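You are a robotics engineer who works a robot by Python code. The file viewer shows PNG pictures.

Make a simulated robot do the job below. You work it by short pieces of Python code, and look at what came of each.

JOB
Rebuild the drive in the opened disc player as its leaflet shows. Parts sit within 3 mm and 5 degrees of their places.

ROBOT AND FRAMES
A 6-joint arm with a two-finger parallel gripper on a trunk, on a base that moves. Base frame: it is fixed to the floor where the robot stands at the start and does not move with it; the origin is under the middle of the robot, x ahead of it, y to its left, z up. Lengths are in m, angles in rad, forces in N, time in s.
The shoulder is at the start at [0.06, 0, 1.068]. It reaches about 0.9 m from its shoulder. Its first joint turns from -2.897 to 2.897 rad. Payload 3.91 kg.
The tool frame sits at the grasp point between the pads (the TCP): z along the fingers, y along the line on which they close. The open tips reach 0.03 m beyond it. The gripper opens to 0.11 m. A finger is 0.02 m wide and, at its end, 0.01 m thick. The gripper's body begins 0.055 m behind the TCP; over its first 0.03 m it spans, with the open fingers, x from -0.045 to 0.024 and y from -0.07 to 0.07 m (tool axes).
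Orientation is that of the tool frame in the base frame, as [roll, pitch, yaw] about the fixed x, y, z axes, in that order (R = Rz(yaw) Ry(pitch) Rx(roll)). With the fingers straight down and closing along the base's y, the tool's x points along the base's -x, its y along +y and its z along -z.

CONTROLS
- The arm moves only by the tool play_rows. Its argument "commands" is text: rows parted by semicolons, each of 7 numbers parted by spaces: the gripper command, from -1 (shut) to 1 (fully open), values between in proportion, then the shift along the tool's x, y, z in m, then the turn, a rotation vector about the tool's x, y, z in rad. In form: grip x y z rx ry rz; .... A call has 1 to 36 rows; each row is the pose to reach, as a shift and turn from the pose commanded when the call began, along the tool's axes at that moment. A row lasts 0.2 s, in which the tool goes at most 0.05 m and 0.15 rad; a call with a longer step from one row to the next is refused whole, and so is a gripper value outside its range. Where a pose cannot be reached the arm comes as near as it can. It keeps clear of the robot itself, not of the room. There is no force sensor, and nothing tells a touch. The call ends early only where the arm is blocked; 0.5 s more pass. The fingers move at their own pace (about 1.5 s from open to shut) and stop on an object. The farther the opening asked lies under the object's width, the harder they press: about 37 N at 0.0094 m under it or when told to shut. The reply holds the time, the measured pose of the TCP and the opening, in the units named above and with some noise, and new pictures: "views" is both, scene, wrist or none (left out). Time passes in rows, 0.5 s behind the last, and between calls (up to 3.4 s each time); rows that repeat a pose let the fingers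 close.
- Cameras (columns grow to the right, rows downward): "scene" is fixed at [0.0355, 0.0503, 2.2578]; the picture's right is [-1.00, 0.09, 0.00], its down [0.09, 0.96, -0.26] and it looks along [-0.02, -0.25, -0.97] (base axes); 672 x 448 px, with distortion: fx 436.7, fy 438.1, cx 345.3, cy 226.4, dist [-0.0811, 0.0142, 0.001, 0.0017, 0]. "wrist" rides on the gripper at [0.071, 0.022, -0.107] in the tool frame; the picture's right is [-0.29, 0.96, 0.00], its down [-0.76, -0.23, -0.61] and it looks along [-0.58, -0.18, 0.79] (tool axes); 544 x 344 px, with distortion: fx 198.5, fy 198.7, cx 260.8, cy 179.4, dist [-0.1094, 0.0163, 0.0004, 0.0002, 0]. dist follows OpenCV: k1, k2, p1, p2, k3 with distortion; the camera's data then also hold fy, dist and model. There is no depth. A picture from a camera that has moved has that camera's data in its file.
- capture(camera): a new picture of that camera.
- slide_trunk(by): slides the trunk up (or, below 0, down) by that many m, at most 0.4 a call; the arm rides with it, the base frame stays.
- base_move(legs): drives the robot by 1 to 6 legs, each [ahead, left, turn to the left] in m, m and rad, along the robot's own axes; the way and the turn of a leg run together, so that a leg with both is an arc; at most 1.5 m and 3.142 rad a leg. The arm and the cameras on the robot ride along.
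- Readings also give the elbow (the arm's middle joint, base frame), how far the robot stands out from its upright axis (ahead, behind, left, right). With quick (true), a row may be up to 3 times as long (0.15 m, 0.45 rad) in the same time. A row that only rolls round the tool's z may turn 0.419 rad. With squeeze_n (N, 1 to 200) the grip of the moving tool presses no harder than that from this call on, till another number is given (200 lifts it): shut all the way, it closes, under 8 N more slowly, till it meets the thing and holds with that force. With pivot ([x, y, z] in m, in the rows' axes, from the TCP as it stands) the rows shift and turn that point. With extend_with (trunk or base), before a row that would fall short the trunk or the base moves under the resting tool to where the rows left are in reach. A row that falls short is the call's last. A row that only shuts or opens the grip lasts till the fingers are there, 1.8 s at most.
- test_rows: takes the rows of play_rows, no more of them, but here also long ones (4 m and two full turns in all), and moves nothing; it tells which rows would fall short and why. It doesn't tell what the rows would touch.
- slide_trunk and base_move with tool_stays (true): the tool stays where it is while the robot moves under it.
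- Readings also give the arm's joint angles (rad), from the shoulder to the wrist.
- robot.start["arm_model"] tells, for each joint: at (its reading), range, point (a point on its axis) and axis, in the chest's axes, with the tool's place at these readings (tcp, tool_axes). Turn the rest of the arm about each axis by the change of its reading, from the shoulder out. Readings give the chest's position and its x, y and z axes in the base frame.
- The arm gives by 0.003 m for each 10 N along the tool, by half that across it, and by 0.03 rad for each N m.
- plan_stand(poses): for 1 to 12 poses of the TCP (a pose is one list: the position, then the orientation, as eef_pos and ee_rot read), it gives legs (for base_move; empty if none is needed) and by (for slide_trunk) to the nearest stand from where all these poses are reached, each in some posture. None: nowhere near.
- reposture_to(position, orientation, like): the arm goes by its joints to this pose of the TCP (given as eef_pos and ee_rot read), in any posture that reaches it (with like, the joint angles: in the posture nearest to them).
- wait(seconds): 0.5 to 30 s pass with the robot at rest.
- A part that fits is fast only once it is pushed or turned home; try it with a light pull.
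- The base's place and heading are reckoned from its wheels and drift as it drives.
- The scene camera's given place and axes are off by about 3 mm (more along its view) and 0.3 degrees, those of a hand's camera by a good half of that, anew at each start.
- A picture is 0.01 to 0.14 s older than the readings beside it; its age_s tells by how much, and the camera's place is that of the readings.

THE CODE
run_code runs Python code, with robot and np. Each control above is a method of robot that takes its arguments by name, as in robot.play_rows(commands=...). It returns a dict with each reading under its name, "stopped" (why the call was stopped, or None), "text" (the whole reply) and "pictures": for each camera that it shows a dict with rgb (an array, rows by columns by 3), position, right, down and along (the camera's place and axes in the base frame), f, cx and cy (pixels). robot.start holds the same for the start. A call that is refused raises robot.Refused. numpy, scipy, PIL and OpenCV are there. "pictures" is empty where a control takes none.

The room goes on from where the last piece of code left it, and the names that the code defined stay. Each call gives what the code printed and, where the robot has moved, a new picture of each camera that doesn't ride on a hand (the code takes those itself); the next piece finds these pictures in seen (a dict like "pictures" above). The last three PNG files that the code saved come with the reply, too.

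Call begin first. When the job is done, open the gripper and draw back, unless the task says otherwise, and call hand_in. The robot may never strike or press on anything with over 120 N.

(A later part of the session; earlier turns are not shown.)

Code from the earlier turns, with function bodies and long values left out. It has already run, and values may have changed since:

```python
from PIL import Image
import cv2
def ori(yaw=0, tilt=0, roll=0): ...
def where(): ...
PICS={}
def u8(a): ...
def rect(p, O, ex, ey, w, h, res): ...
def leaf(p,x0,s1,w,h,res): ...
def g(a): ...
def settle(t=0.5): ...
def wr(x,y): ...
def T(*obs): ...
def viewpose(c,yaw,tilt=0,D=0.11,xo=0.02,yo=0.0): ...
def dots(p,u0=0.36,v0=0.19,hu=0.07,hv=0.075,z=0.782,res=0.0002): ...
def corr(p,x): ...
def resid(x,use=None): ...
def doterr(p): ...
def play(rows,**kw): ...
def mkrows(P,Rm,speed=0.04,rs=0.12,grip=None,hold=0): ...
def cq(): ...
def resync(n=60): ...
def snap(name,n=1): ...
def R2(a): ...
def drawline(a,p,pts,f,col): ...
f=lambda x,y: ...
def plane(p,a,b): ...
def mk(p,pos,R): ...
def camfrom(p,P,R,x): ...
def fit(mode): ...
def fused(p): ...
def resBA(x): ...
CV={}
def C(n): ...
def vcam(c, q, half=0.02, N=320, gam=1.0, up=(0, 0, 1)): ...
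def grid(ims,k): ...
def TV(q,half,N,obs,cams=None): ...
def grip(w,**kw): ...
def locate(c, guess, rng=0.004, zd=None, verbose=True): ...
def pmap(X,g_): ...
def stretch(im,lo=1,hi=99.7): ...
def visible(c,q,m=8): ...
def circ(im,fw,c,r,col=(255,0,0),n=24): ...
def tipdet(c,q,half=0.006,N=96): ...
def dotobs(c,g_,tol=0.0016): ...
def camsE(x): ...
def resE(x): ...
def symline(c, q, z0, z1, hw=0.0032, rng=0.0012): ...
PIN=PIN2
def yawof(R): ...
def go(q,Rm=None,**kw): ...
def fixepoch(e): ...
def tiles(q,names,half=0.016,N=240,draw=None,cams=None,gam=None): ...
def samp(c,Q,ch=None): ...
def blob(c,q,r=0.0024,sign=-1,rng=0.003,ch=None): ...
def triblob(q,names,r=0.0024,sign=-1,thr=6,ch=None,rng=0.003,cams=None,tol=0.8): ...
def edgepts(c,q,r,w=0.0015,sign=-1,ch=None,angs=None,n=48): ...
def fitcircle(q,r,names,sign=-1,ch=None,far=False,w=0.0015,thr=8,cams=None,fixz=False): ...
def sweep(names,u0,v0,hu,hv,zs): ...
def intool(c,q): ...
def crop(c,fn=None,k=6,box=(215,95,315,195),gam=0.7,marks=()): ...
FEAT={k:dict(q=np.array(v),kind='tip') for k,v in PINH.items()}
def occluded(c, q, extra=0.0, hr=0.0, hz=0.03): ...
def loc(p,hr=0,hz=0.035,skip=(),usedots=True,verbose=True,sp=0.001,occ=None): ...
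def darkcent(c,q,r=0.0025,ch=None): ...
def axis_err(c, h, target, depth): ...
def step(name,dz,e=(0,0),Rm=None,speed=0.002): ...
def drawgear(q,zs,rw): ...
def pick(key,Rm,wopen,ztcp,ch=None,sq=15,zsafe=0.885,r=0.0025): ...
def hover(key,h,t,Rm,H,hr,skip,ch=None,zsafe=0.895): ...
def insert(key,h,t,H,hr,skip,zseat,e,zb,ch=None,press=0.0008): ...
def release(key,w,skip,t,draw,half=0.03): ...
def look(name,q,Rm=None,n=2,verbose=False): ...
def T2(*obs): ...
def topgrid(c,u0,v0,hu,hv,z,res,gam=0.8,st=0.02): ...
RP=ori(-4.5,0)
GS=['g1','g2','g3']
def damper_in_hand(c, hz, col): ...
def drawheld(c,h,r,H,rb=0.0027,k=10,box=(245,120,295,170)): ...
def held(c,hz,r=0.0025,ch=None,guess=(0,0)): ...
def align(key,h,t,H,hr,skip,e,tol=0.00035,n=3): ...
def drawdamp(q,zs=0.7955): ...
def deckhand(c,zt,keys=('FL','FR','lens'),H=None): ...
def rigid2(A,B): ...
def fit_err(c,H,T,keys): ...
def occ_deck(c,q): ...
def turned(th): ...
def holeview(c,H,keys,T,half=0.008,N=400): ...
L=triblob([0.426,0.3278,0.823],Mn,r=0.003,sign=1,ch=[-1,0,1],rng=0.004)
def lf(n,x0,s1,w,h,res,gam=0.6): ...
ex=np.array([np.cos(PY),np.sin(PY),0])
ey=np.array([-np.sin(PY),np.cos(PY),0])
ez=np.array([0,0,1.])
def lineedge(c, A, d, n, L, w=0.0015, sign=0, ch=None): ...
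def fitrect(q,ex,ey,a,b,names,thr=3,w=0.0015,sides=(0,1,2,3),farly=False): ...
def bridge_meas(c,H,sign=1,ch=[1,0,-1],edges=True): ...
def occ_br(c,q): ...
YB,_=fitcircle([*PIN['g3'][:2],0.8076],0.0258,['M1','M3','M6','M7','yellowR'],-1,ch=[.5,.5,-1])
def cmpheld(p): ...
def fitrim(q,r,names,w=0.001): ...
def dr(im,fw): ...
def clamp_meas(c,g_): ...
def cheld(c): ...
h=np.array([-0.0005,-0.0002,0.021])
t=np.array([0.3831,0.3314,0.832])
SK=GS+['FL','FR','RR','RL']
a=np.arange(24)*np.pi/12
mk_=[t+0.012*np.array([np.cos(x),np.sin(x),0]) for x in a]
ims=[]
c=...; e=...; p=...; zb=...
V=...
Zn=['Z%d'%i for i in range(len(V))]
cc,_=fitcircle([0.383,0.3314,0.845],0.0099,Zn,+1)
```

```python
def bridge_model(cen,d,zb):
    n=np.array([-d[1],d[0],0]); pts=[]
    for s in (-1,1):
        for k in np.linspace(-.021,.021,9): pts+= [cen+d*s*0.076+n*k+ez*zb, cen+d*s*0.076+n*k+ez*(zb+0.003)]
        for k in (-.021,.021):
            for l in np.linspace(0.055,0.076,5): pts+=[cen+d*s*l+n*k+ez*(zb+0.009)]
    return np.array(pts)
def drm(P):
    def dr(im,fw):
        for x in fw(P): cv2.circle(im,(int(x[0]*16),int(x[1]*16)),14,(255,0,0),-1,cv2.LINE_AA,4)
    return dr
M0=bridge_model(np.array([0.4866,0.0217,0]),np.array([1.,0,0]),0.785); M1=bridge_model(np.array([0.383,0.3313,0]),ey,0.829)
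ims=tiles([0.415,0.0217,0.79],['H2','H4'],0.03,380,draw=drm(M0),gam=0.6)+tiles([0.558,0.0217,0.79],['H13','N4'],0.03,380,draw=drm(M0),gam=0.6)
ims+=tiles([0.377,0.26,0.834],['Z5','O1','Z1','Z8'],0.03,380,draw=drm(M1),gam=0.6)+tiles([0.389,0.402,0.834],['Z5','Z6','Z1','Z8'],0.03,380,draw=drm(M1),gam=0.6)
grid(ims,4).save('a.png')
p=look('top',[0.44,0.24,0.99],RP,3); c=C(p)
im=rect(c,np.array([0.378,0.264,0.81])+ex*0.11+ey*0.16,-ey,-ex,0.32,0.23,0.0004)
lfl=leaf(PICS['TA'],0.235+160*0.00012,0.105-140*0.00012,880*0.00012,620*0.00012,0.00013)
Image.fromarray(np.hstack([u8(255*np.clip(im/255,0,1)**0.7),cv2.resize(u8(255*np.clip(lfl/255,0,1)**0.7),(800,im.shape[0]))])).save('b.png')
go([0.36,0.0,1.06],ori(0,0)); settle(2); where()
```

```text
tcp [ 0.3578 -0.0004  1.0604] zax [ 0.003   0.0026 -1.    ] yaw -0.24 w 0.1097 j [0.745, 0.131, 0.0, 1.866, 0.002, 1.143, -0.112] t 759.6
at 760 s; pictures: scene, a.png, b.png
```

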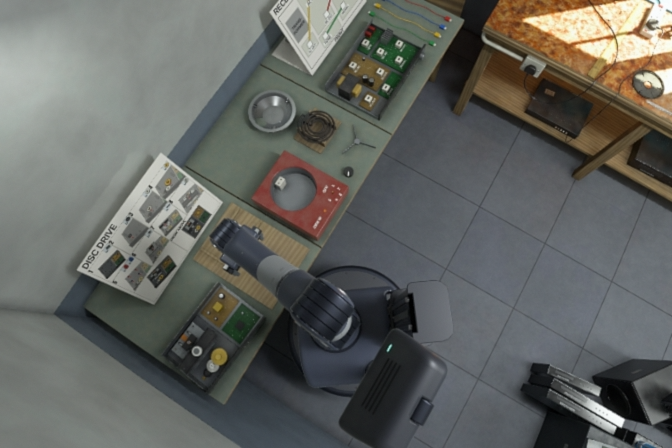

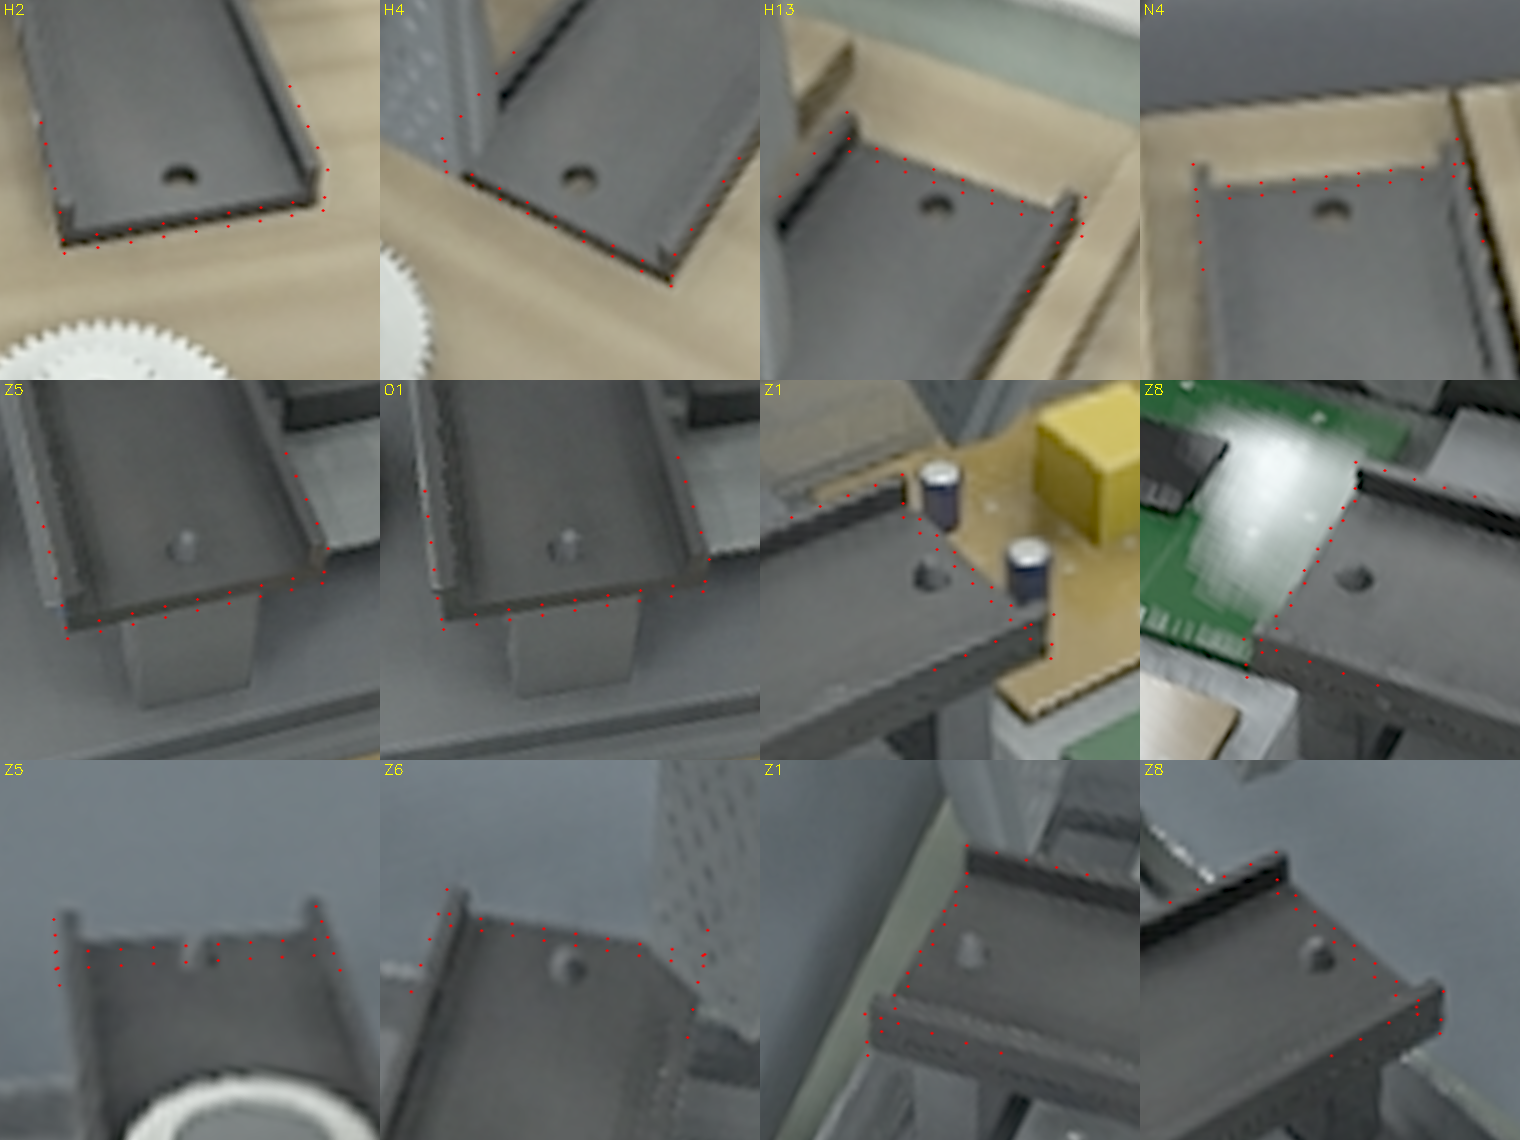

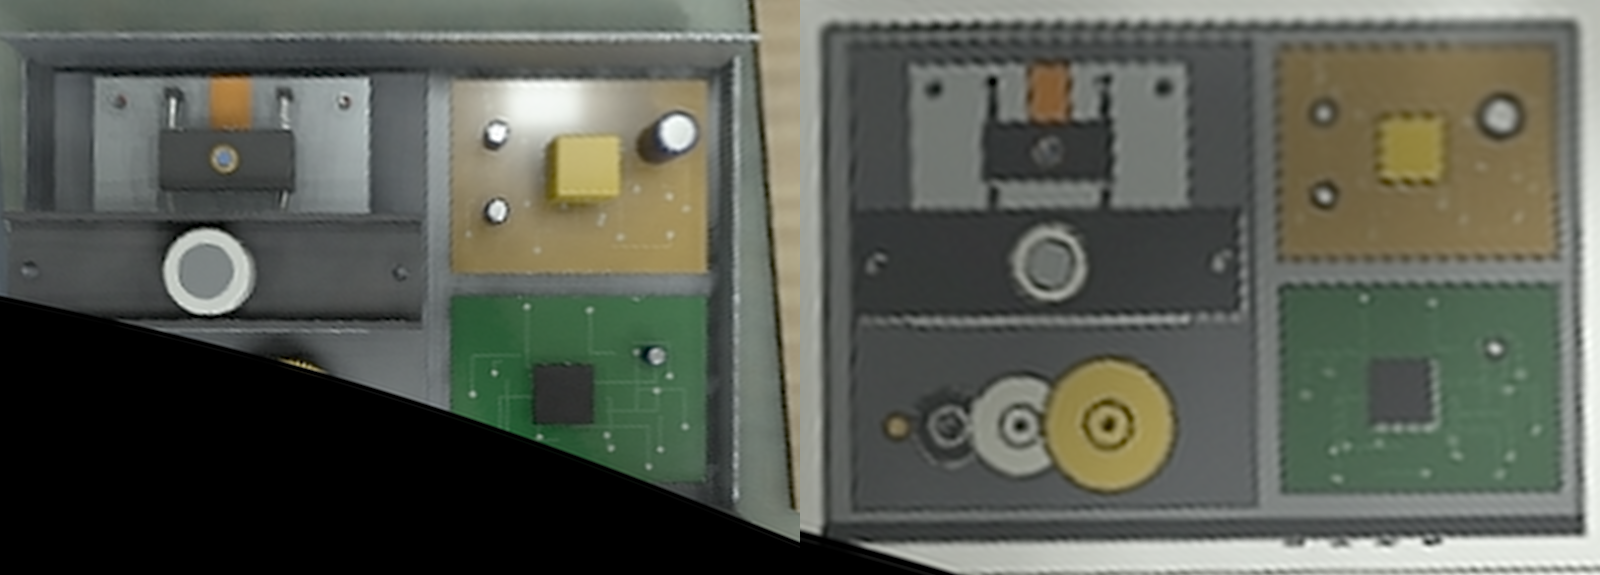

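Request:
hand_in()

```text
Handed in.
```

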